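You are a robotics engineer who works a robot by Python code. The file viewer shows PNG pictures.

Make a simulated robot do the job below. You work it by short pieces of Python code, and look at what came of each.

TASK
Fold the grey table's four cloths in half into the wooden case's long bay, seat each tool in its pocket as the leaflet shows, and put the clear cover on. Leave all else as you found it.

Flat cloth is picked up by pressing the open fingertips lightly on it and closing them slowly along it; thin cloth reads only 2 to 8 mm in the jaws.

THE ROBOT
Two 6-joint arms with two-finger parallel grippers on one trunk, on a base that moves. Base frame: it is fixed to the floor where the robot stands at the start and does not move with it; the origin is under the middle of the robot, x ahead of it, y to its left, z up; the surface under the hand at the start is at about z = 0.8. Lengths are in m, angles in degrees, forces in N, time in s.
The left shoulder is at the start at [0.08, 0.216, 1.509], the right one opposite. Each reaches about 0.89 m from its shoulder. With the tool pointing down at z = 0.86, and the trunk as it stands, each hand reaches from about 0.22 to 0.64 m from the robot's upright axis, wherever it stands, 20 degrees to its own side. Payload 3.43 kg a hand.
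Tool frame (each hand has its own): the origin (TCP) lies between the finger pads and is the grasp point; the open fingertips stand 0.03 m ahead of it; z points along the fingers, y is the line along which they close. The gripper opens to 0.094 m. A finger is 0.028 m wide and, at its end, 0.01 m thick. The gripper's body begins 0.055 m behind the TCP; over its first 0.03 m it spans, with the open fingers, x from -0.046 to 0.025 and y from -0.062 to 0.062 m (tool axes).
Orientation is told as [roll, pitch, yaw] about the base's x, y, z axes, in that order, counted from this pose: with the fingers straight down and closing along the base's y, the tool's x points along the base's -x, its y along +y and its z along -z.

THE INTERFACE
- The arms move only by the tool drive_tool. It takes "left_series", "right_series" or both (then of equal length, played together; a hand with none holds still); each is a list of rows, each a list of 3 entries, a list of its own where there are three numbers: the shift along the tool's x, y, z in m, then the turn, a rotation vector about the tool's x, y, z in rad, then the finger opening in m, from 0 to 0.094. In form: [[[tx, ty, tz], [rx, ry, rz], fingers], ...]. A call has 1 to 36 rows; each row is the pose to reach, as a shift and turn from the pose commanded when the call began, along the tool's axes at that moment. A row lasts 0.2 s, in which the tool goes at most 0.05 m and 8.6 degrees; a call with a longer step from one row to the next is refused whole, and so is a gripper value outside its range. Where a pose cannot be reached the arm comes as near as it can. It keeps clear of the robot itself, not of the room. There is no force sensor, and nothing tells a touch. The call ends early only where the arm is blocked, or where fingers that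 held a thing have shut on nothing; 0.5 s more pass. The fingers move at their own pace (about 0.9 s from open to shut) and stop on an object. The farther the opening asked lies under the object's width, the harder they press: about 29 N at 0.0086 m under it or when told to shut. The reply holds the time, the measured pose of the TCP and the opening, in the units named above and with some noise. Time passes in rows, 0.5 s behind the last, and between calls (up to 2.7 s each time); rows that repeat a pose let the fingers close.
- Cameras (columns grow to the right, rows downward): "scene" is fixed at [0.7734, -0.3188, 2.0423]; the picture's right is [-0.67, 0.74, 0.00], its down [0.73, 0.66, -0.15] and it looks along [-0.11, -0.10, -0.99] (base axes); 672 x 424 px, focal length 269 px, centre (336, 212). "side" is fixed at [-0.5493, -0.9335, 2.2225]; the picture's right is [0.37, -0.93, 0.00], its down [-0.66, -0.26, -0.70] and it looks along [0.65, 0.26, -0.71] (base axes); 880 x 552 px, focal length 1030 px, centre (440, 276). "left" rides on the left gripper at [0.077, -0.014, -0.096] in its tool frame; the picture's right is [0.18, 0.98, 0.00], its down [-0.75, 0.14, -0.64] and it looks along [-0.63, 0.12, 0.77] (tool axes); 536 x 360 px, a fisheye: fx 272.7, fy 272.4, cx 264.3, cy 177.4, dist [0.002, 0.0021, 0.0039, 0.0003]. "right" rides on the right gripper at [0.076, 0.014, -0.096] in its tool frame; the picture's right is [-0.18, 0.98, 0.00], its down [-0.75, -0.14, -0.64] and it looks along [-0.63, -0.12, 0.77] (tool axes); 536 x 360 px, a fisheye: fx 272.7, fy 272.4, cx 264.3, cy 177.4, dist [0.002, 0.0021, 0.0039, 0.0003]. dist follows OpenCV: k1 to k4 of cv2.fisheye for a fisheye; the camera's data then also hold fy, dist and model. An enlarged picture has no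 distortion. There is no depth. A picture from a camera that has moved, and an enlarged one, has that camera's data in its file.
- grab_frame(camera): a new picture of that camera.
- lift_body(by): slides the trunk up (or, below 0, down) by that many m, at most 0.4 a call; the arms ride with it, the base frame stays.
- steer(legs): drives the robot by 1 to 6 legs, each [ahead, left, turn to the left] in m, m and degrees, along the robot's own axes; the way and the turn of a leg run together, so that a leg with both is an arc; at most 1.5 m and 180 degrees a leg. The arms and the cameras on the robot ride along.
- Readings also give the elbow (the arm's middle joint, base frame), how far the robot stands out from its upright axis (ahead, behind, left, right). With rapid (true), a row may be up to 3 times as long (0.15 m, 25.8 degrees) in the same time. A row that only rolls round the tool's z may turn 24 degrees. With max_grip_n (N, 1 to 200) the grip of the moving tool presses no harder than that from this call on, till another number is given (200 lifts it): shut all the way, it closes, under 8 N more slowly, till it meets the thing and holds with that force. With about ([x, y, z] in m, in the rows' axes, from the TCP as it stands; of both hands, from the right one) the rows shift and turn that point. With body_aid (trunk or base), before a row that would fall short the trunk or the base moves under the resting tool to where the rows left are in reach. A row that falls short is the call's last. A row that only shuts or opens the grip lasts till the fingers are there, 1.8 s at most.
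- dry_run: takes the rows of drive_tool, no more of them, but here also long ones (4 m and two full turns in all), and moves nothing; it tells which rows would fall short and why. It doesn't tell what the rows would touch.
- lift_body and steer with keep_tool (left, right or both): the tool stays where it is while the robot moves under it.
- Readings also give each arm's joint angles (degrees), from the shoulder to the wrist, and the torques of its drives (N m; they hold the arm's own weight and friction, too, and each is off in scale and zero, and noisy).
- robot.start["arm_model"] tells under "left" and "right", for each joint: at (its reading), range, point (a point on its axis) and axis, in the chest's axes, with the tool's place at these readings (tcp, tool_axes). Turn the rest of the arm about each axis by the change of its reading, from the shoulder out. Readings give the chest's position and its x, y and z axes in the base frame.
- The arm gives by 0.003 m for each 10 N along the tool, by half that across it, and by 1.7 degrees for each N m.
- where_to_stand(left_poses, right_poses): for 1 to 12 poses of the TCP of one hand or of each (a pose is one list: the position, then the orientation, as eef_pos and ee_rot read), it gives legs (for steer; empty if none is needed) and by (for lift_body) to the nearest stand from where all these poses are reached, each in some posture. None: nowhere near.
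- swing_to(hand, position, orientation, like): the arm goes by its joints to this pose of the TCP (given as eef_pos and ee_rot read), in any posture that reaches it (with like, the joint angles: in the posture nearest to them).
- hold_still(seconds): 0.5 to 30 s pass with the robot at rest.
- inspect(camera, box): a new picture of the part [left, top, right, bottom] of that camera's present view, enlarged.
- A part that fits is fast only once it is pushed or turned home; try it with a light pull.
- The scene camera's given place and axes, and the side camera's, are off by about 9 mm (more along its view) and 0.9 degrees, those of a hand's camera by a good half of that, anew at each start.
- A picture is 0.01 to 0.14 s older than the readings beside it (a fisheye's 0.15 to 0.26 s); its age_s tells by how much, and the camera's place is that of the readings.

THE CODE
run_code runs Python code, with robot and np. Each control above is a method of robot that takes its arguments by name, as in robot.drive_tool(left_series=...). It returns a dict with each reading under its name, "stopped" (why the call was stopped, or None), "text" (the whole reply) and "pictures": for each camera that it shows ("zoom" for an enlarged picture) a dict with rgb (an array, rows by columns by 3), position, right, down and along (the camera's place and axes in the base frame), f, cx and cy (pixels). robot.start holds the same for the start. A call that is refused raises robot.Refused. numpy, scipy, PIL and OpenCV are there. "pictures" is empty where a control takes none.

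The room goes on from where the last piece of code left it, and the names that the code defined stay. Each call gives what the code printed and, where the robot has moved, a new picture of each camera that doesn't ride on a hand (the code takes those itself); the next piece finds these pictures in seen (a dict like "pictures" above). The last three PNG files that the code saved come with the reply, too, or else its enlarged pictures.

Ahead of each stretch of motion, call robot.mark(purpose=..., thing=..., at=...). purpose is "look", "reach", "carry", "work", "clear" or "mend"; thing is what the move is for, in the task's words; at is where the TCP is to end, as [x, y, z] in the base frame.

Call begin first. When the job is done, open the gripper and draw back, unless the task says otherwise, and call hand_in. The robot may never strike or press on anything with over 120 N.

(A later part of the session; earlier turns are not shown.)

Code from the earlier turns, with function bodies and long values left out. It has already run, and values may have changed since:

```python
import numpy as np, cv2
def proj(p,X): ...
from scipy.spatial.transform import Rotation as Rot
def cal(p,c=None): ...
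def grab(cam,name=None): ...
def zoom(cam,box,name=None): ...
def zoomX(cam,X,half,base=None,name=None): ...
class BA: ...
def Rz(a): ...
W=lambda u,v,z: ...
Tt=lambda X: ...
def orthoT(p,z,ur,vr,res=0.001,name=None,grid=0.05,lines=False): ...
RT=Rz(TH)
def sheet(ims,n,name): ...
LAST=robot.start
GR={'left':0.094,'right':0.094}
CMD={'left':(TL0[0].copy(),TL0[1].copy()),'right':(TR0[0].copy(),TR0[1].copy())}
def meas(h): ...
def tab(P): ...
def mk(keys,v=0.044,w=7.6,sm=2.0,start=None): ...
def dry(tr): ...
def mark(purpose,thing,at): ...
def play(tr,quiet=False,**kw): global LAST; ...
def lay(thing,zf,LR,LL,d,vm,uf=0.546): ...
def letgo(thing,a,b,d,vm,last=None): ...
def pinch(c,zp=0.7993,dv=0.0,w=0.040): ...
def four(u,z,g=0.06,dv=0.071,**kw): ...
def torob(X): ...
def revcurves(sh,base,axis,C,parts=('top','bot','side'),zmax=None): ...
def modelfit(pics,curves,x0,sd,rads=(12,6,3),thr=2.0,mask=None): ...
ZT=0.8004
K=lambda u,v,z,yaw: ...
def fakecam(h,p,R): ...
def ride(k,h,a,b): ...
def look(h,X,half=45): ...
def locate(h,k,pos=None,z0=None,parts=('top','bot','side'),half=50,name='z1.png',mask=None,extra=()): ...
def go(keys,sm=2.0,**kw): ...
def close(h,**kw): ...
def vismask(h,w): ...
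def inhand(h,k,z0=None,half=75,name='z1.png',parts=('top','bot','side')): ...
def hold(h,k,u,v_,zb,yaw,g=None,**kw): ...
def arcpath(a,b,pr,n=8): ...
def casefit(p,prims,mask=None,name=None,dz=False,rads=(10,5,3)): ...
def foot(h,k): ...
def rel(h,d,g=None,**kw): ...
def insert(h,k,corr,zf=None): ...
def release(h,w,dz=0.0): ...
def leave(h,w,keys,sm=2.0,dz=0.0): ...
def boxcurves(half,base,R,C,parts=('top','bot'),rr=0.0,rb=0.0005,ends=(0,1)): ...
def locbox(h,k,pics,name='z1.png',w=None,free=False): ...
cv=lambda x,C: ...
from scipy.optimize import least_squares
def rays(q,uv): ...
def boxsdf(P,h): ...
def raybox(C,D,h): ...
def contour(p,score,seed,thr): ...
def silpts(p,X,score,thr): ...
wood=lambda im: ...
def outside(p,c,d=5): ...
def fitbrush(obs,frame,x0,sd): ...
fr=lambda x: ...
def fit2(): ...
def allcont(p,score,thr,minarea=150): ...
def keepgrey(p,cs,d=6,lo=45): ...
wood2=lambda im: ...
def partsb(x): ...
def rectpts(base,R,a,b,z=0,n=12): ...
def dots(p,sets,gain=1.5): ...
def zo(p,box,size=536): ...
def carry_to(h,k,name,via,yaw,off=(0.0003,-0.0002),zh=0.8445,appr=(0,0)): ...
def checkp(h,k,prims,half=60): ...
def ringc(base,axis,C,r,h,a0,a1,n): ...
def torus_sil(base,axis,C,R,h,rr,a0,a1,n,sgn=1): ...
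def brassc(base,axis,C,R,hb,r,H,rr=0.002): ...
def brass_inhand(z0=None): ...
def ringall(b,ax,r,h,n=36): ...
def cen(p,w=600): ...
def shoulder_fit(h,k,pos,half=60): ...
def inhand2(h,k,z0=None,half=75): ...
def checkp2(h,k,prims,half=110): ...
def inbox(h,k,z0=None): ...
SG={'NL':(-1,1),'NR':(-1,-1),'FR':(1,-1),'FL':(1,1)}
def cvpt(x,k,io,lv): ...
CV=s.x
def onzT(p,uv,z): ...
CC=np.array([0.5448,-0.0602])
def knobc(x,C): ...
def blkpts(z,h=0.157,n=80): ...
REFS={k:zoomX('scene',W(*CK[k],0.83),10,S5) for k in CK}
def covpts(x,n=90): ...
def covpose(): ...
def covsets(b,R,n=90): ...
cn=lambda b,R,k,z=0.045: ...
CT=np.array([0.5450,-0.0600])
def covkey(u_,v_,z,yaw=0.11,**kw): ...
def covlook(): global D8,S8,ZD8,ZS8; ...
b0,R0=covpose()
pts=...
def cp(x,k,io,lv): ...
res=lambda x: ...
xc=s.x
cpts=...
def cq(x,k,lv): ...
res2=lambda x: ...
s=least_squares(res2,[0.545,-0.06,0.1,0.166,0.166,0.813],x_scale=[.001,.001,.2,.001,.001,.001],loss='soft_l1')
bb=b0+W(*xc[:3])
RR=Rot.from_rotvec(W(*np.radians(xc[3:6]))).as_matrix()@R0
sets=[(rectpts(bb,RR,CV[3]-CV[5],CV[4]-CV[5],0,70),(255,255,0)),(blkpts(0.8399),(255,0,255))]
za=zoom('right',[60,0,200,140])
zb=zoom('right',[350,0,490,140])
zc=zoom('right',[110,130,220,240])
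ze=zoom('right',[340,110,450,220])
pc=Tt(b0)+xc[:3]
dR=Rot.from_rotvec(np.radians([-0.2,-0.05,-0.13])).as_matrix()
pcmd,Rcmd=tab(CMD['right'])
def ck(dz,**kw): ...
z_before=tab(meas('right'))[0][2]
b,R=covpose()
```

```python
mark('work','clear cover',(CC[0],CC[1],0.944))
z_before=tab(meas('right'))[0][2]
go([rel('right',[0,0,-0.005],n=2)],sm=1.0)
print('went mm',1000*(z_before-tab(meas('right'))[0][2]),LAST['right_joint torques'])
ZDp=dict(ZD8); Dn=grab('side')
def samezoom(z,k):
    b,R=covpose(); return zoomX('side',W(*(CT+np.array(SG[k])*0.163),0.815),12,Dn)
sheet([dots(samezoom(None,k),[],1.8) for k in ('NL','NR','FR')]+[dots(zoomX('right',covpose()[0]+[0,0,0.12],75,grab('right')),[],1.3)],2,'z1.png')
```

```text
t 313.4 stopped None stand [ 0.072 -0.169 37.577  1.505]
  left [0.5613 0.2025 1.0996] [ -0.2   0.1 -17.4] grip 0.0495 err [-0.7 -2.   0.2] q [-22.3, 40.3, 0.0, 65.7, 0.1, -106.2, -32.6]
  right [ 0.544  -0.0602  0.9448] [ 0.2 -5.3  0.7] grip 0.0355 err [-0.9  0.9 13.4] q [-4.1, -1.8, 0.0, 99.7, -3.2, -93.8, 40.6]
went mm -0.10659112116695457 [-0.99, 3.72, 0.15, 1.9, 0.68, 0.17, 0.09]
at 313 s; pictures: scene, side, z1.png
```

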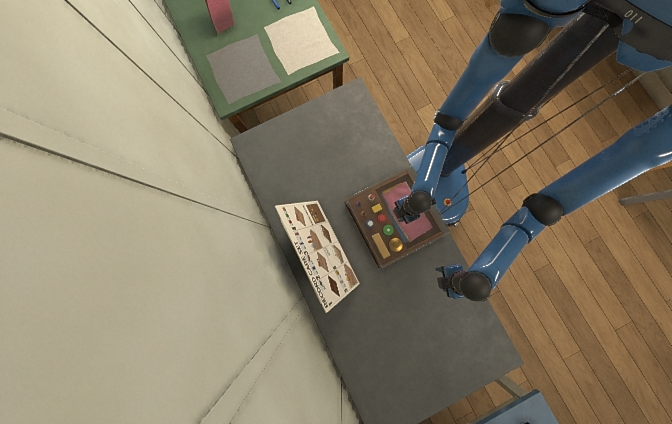

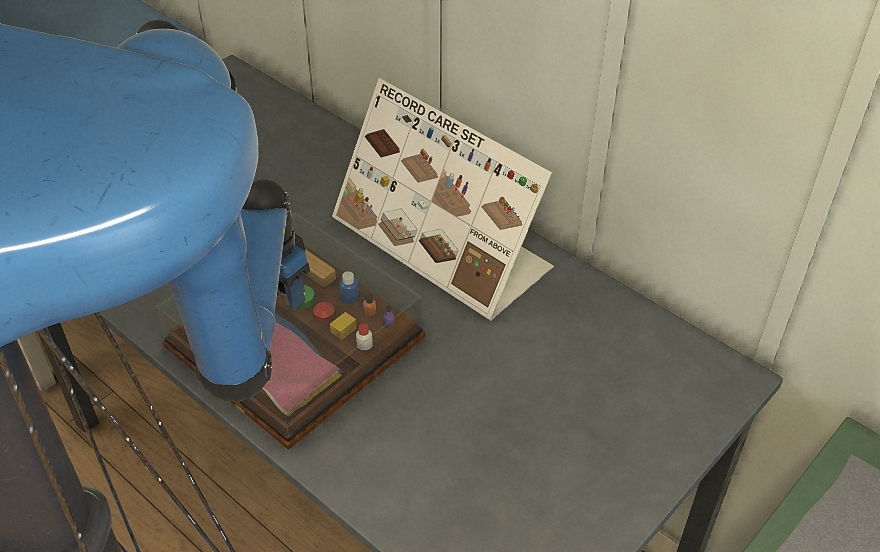

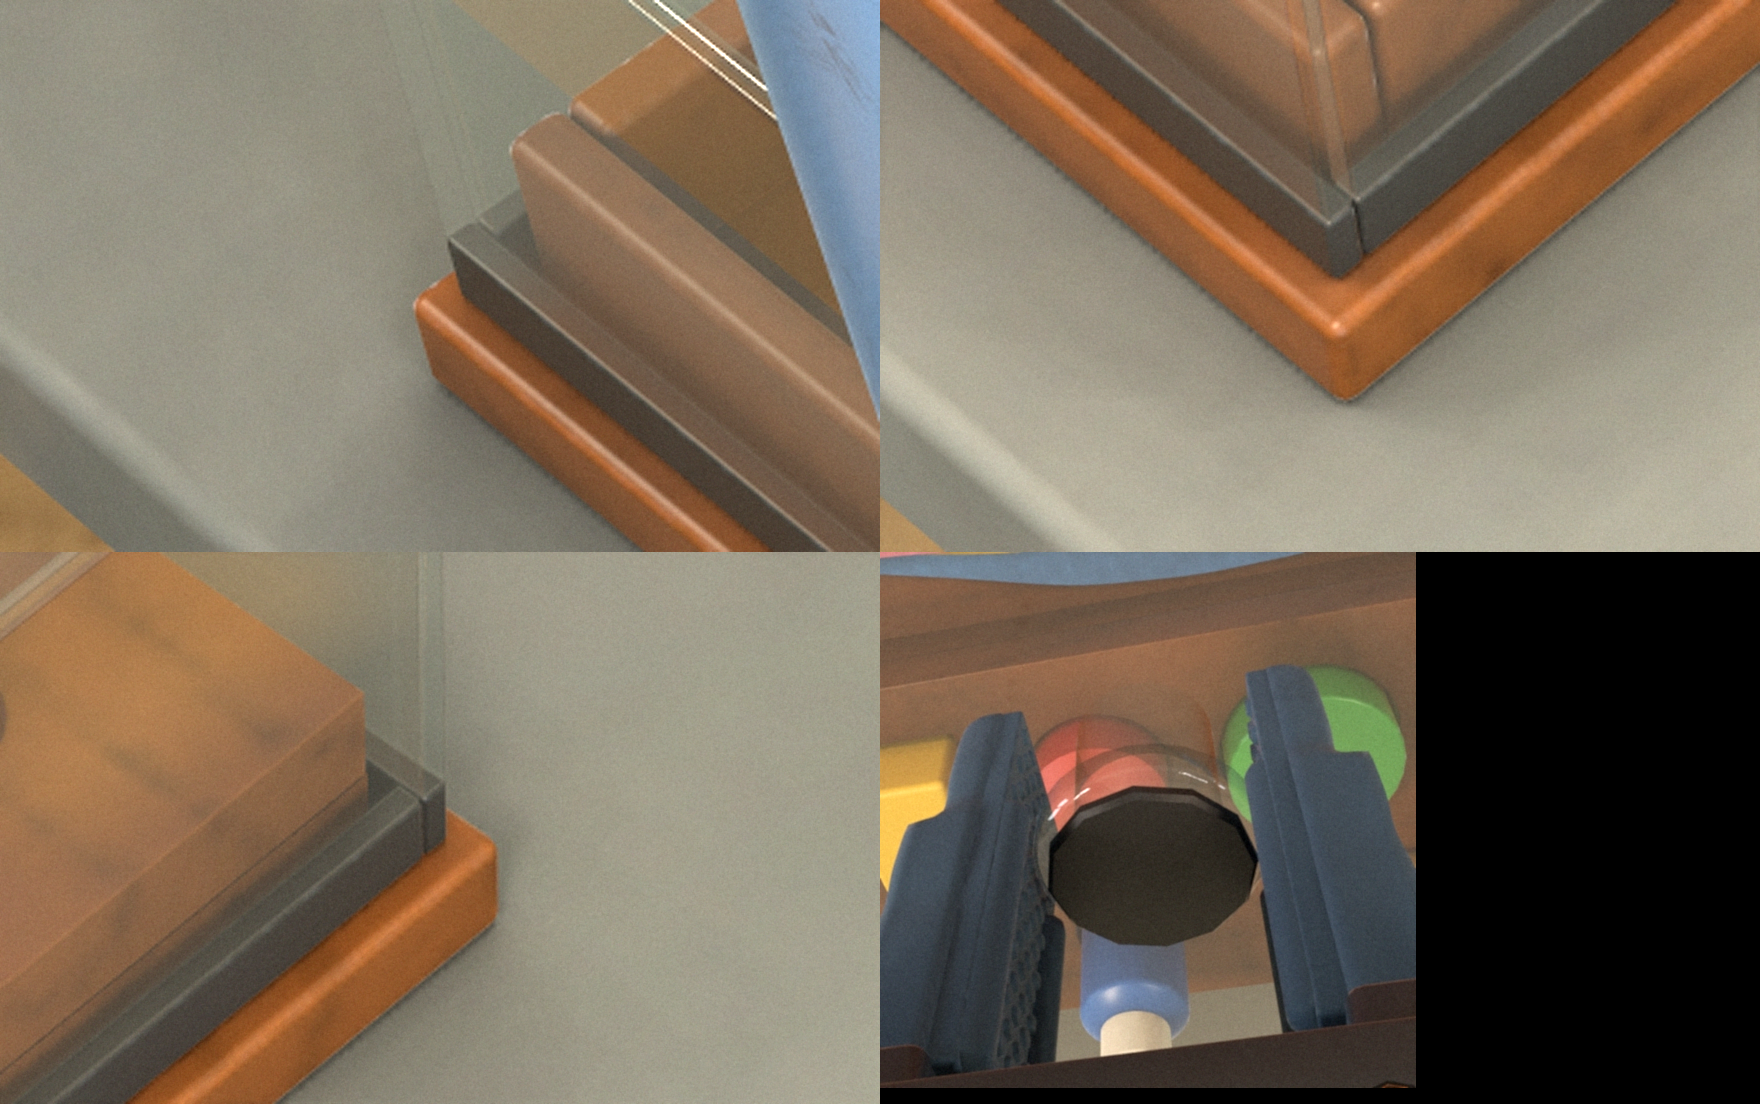

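```python
mark('clear','clear cover',(0.60,-0.37,1.02))
p_,R_=tab(CMD['right']); p1=p_+[0,0,0.0095]
tr={'right':[(p_+[0,0,0.005],R_,0.0),(p1,R_,0.0),(p1,R_,0.062)]}; GR['right']=0.062
k1={'right':(p1+[0,0,0.052],R_,0.062),'v':0.03}; k2={'right':(p1+[0.012,-0.07,0.072],R_,0.066)}; k3={'right':(np.array([0.60,-0.37,1.02]),R_,0.07)}
t2=mk([k1,k2,k3],sm=2.0,start={'right':(p1,R_,0.062)}); tr['right']+=t2['right']
t=dry(tr); assert 'every' in t,t
play(tr)
D9=grab('side'); S9=grab('scene')
zoom('side',[140,195,440,455],'z1.png')
zs=zoomX('scene',W(0.545,-0.06,0.83),55,S9); orthoT(zs,0.83,(0.36,0.73),(-0.25,0.13),res=0.0005,name='z2.png')
zoomX('left',W(0.56,-0.05,0.85),110,grab('left'),'z3.png');
```

```text
t 317.6 stopped None stand [ 0.074 -0.168 37.582  1.505]
  left [0.5625 0.2031 1.0991] [ -0.2   0.2 -17.4] grip 0.0495 err [ 0.5 -1.4 -0.3] q [-22.3, 40.3, 0.0, 65.7, 0.1, -106.3, -32.6]
  right [ 0.5994 -0.3704  1.0203] [ 0.2 -4.8  0.3] grip 0.0694 err [-0.6 -0.4  0.3] q [52.1, -3.4, 0.0, 115.3, 1.5, -107.3, -14.3]
at 318 s; pictures: scene, side, z1.png, z2.png, z3.png
```

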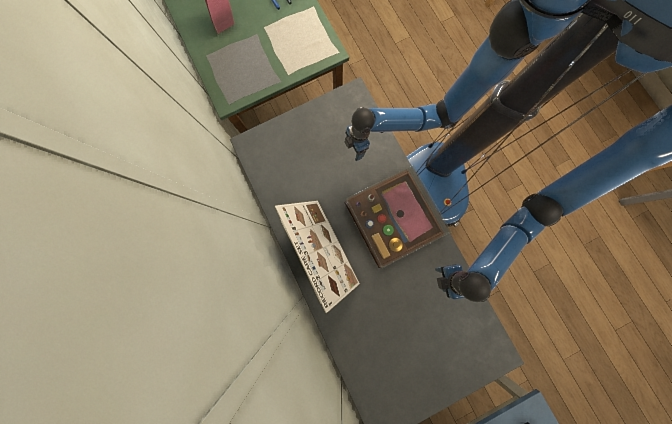

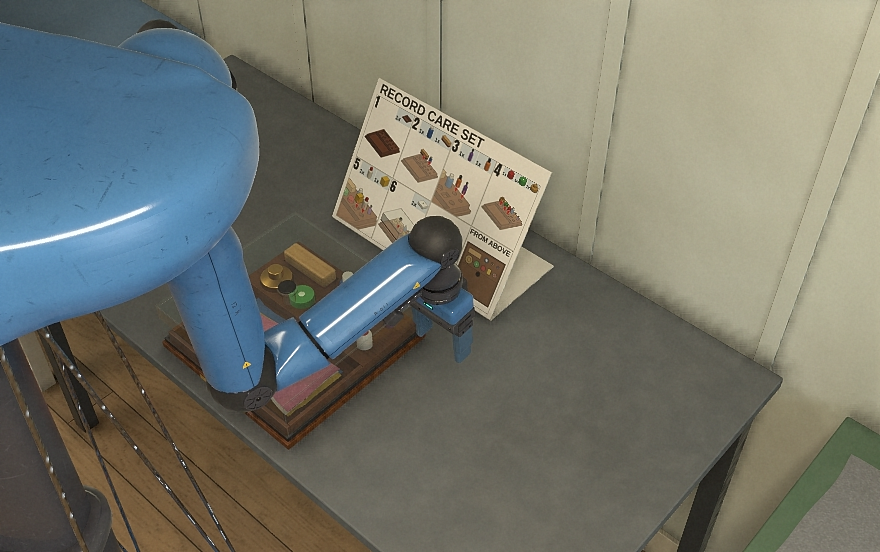

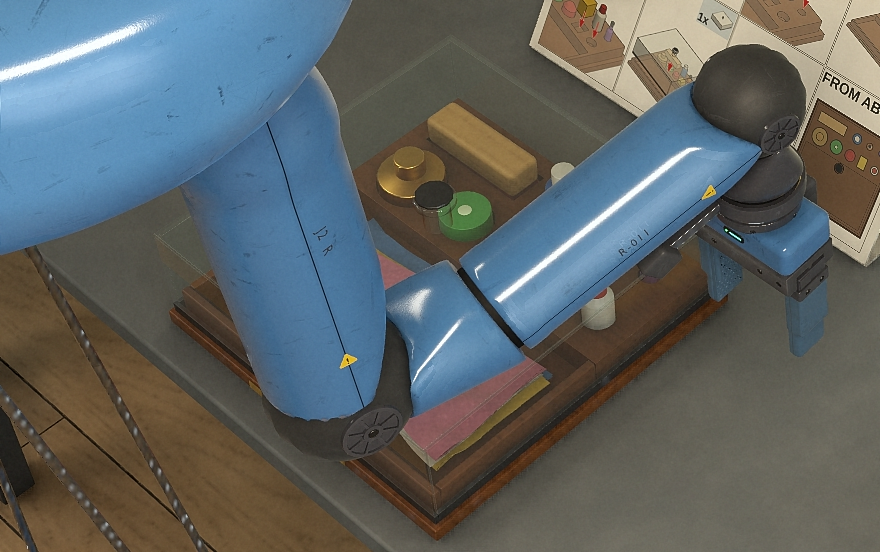

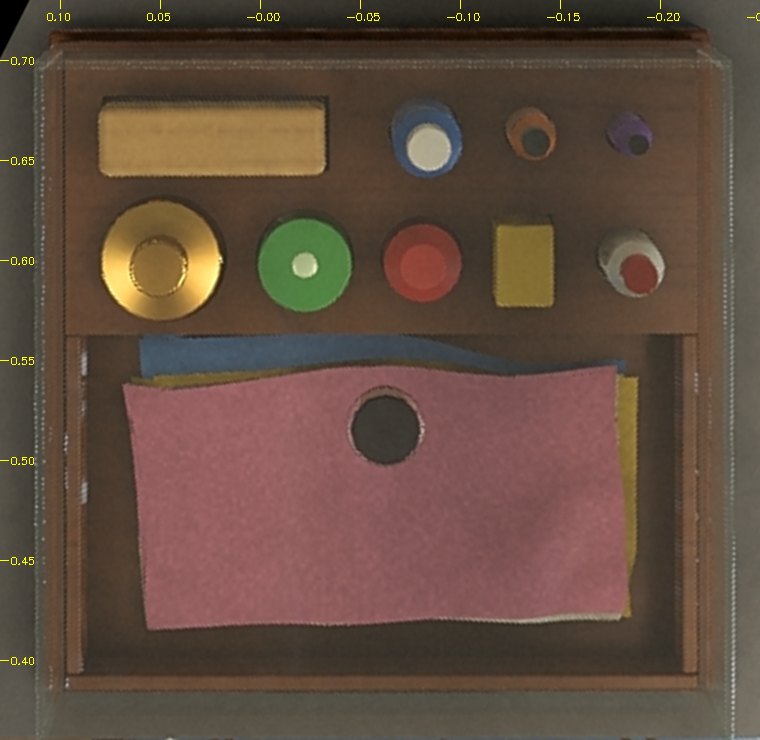

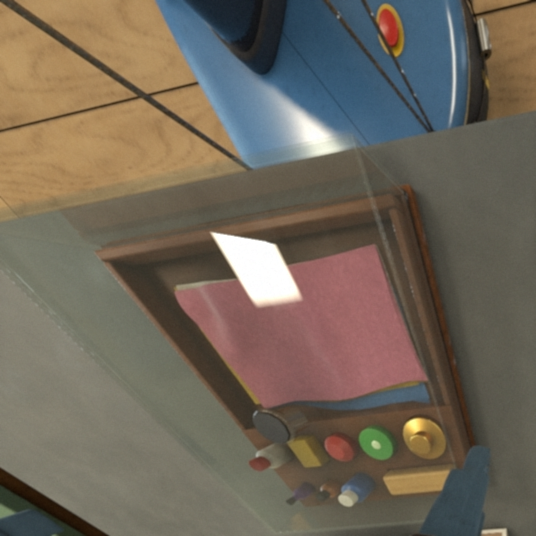

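```python
a=np.asarray(robot.start['pictures']['scene']['rgb']).astype(np.uint8); b_=np.asarray(S9['rgb']).astype(np.uint8)
sheet([a,b_],2,'z1.png')
a=np.asarray(robot.start['pictures']['side']['rgb']).astype(np.uint8); b_=np.asarray(D9['rgb']).astype(np.uint8)
sheet([a,b_],2,'z2.png')
sheet([dots(zoomX('side',W(*(CT+np.array(SG[k])*0.163),0.815),12,D9),[],1.8) for k in ('NL','NR')],2,'z3.png')
```

```text
at 318 s; pictures: z1.png, z2.png, z3.png
```

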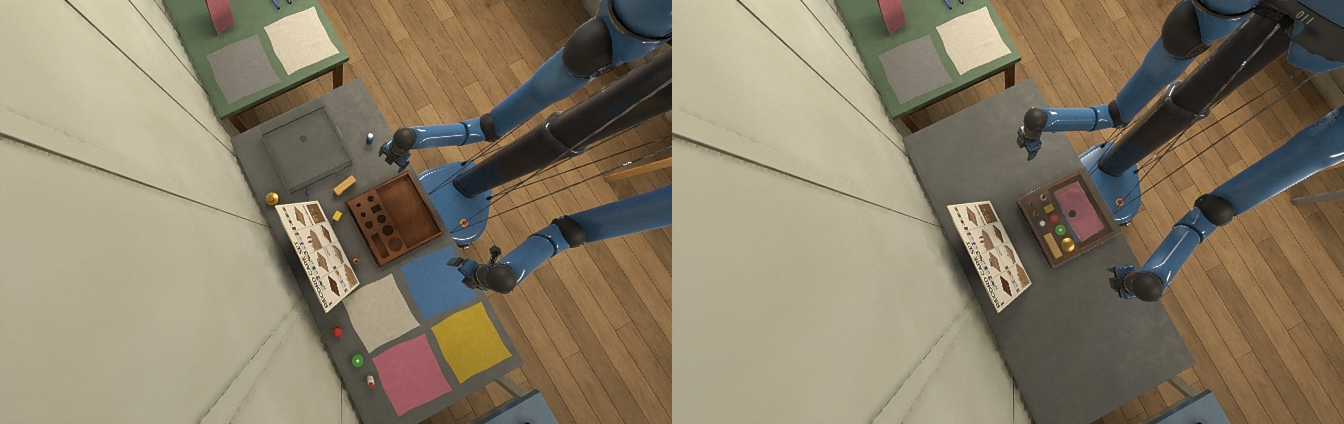

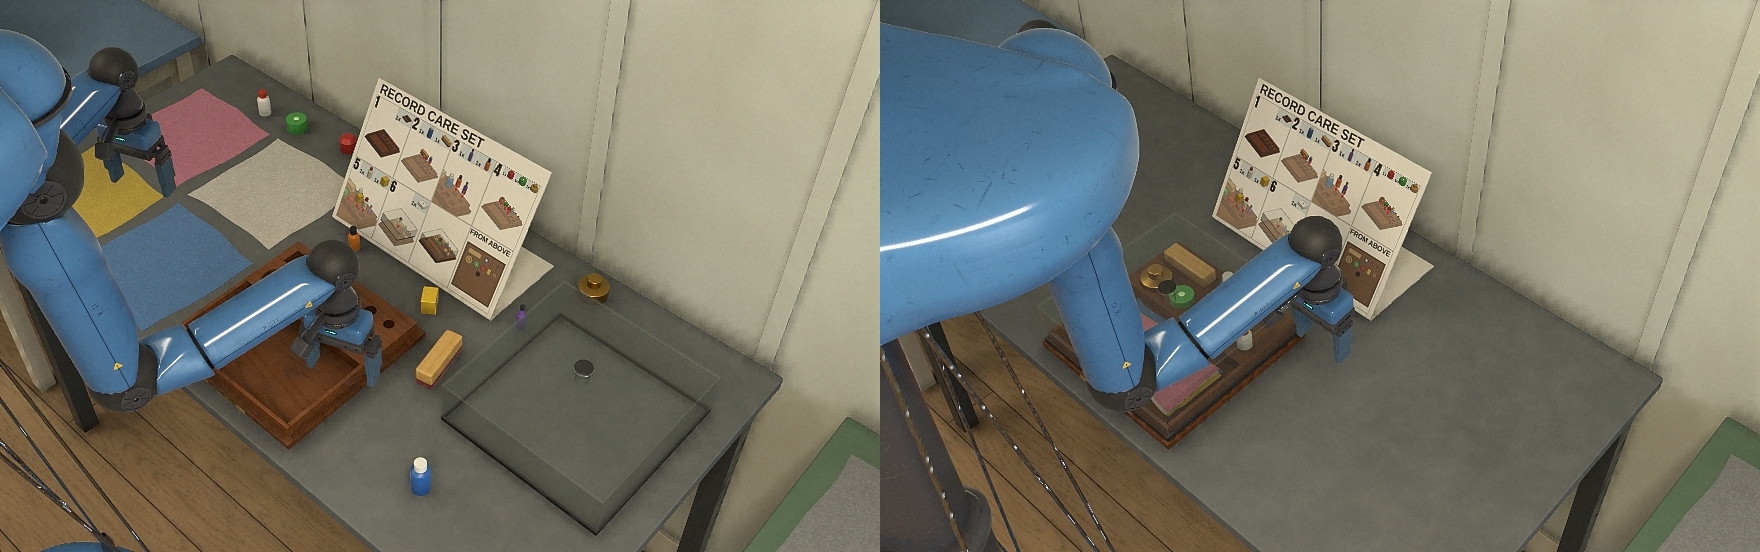

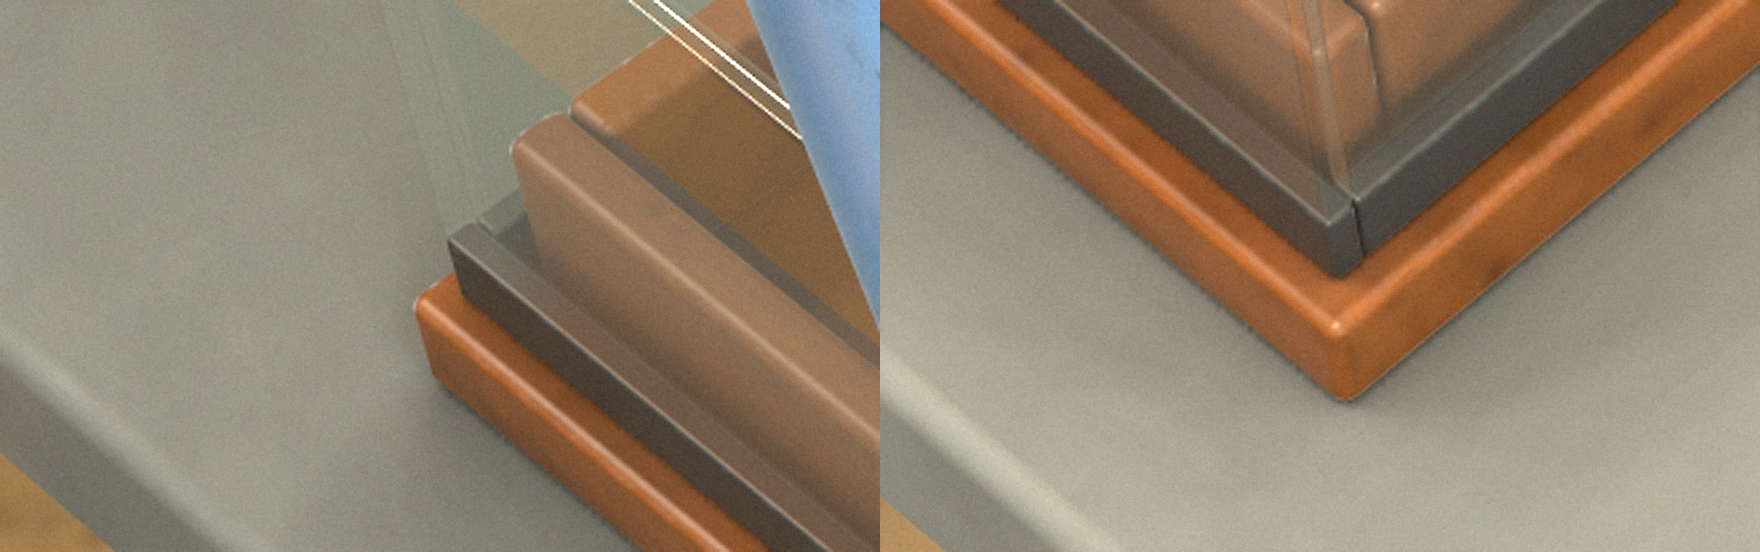

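Request:
hand_in()

```text
Handed in.
```

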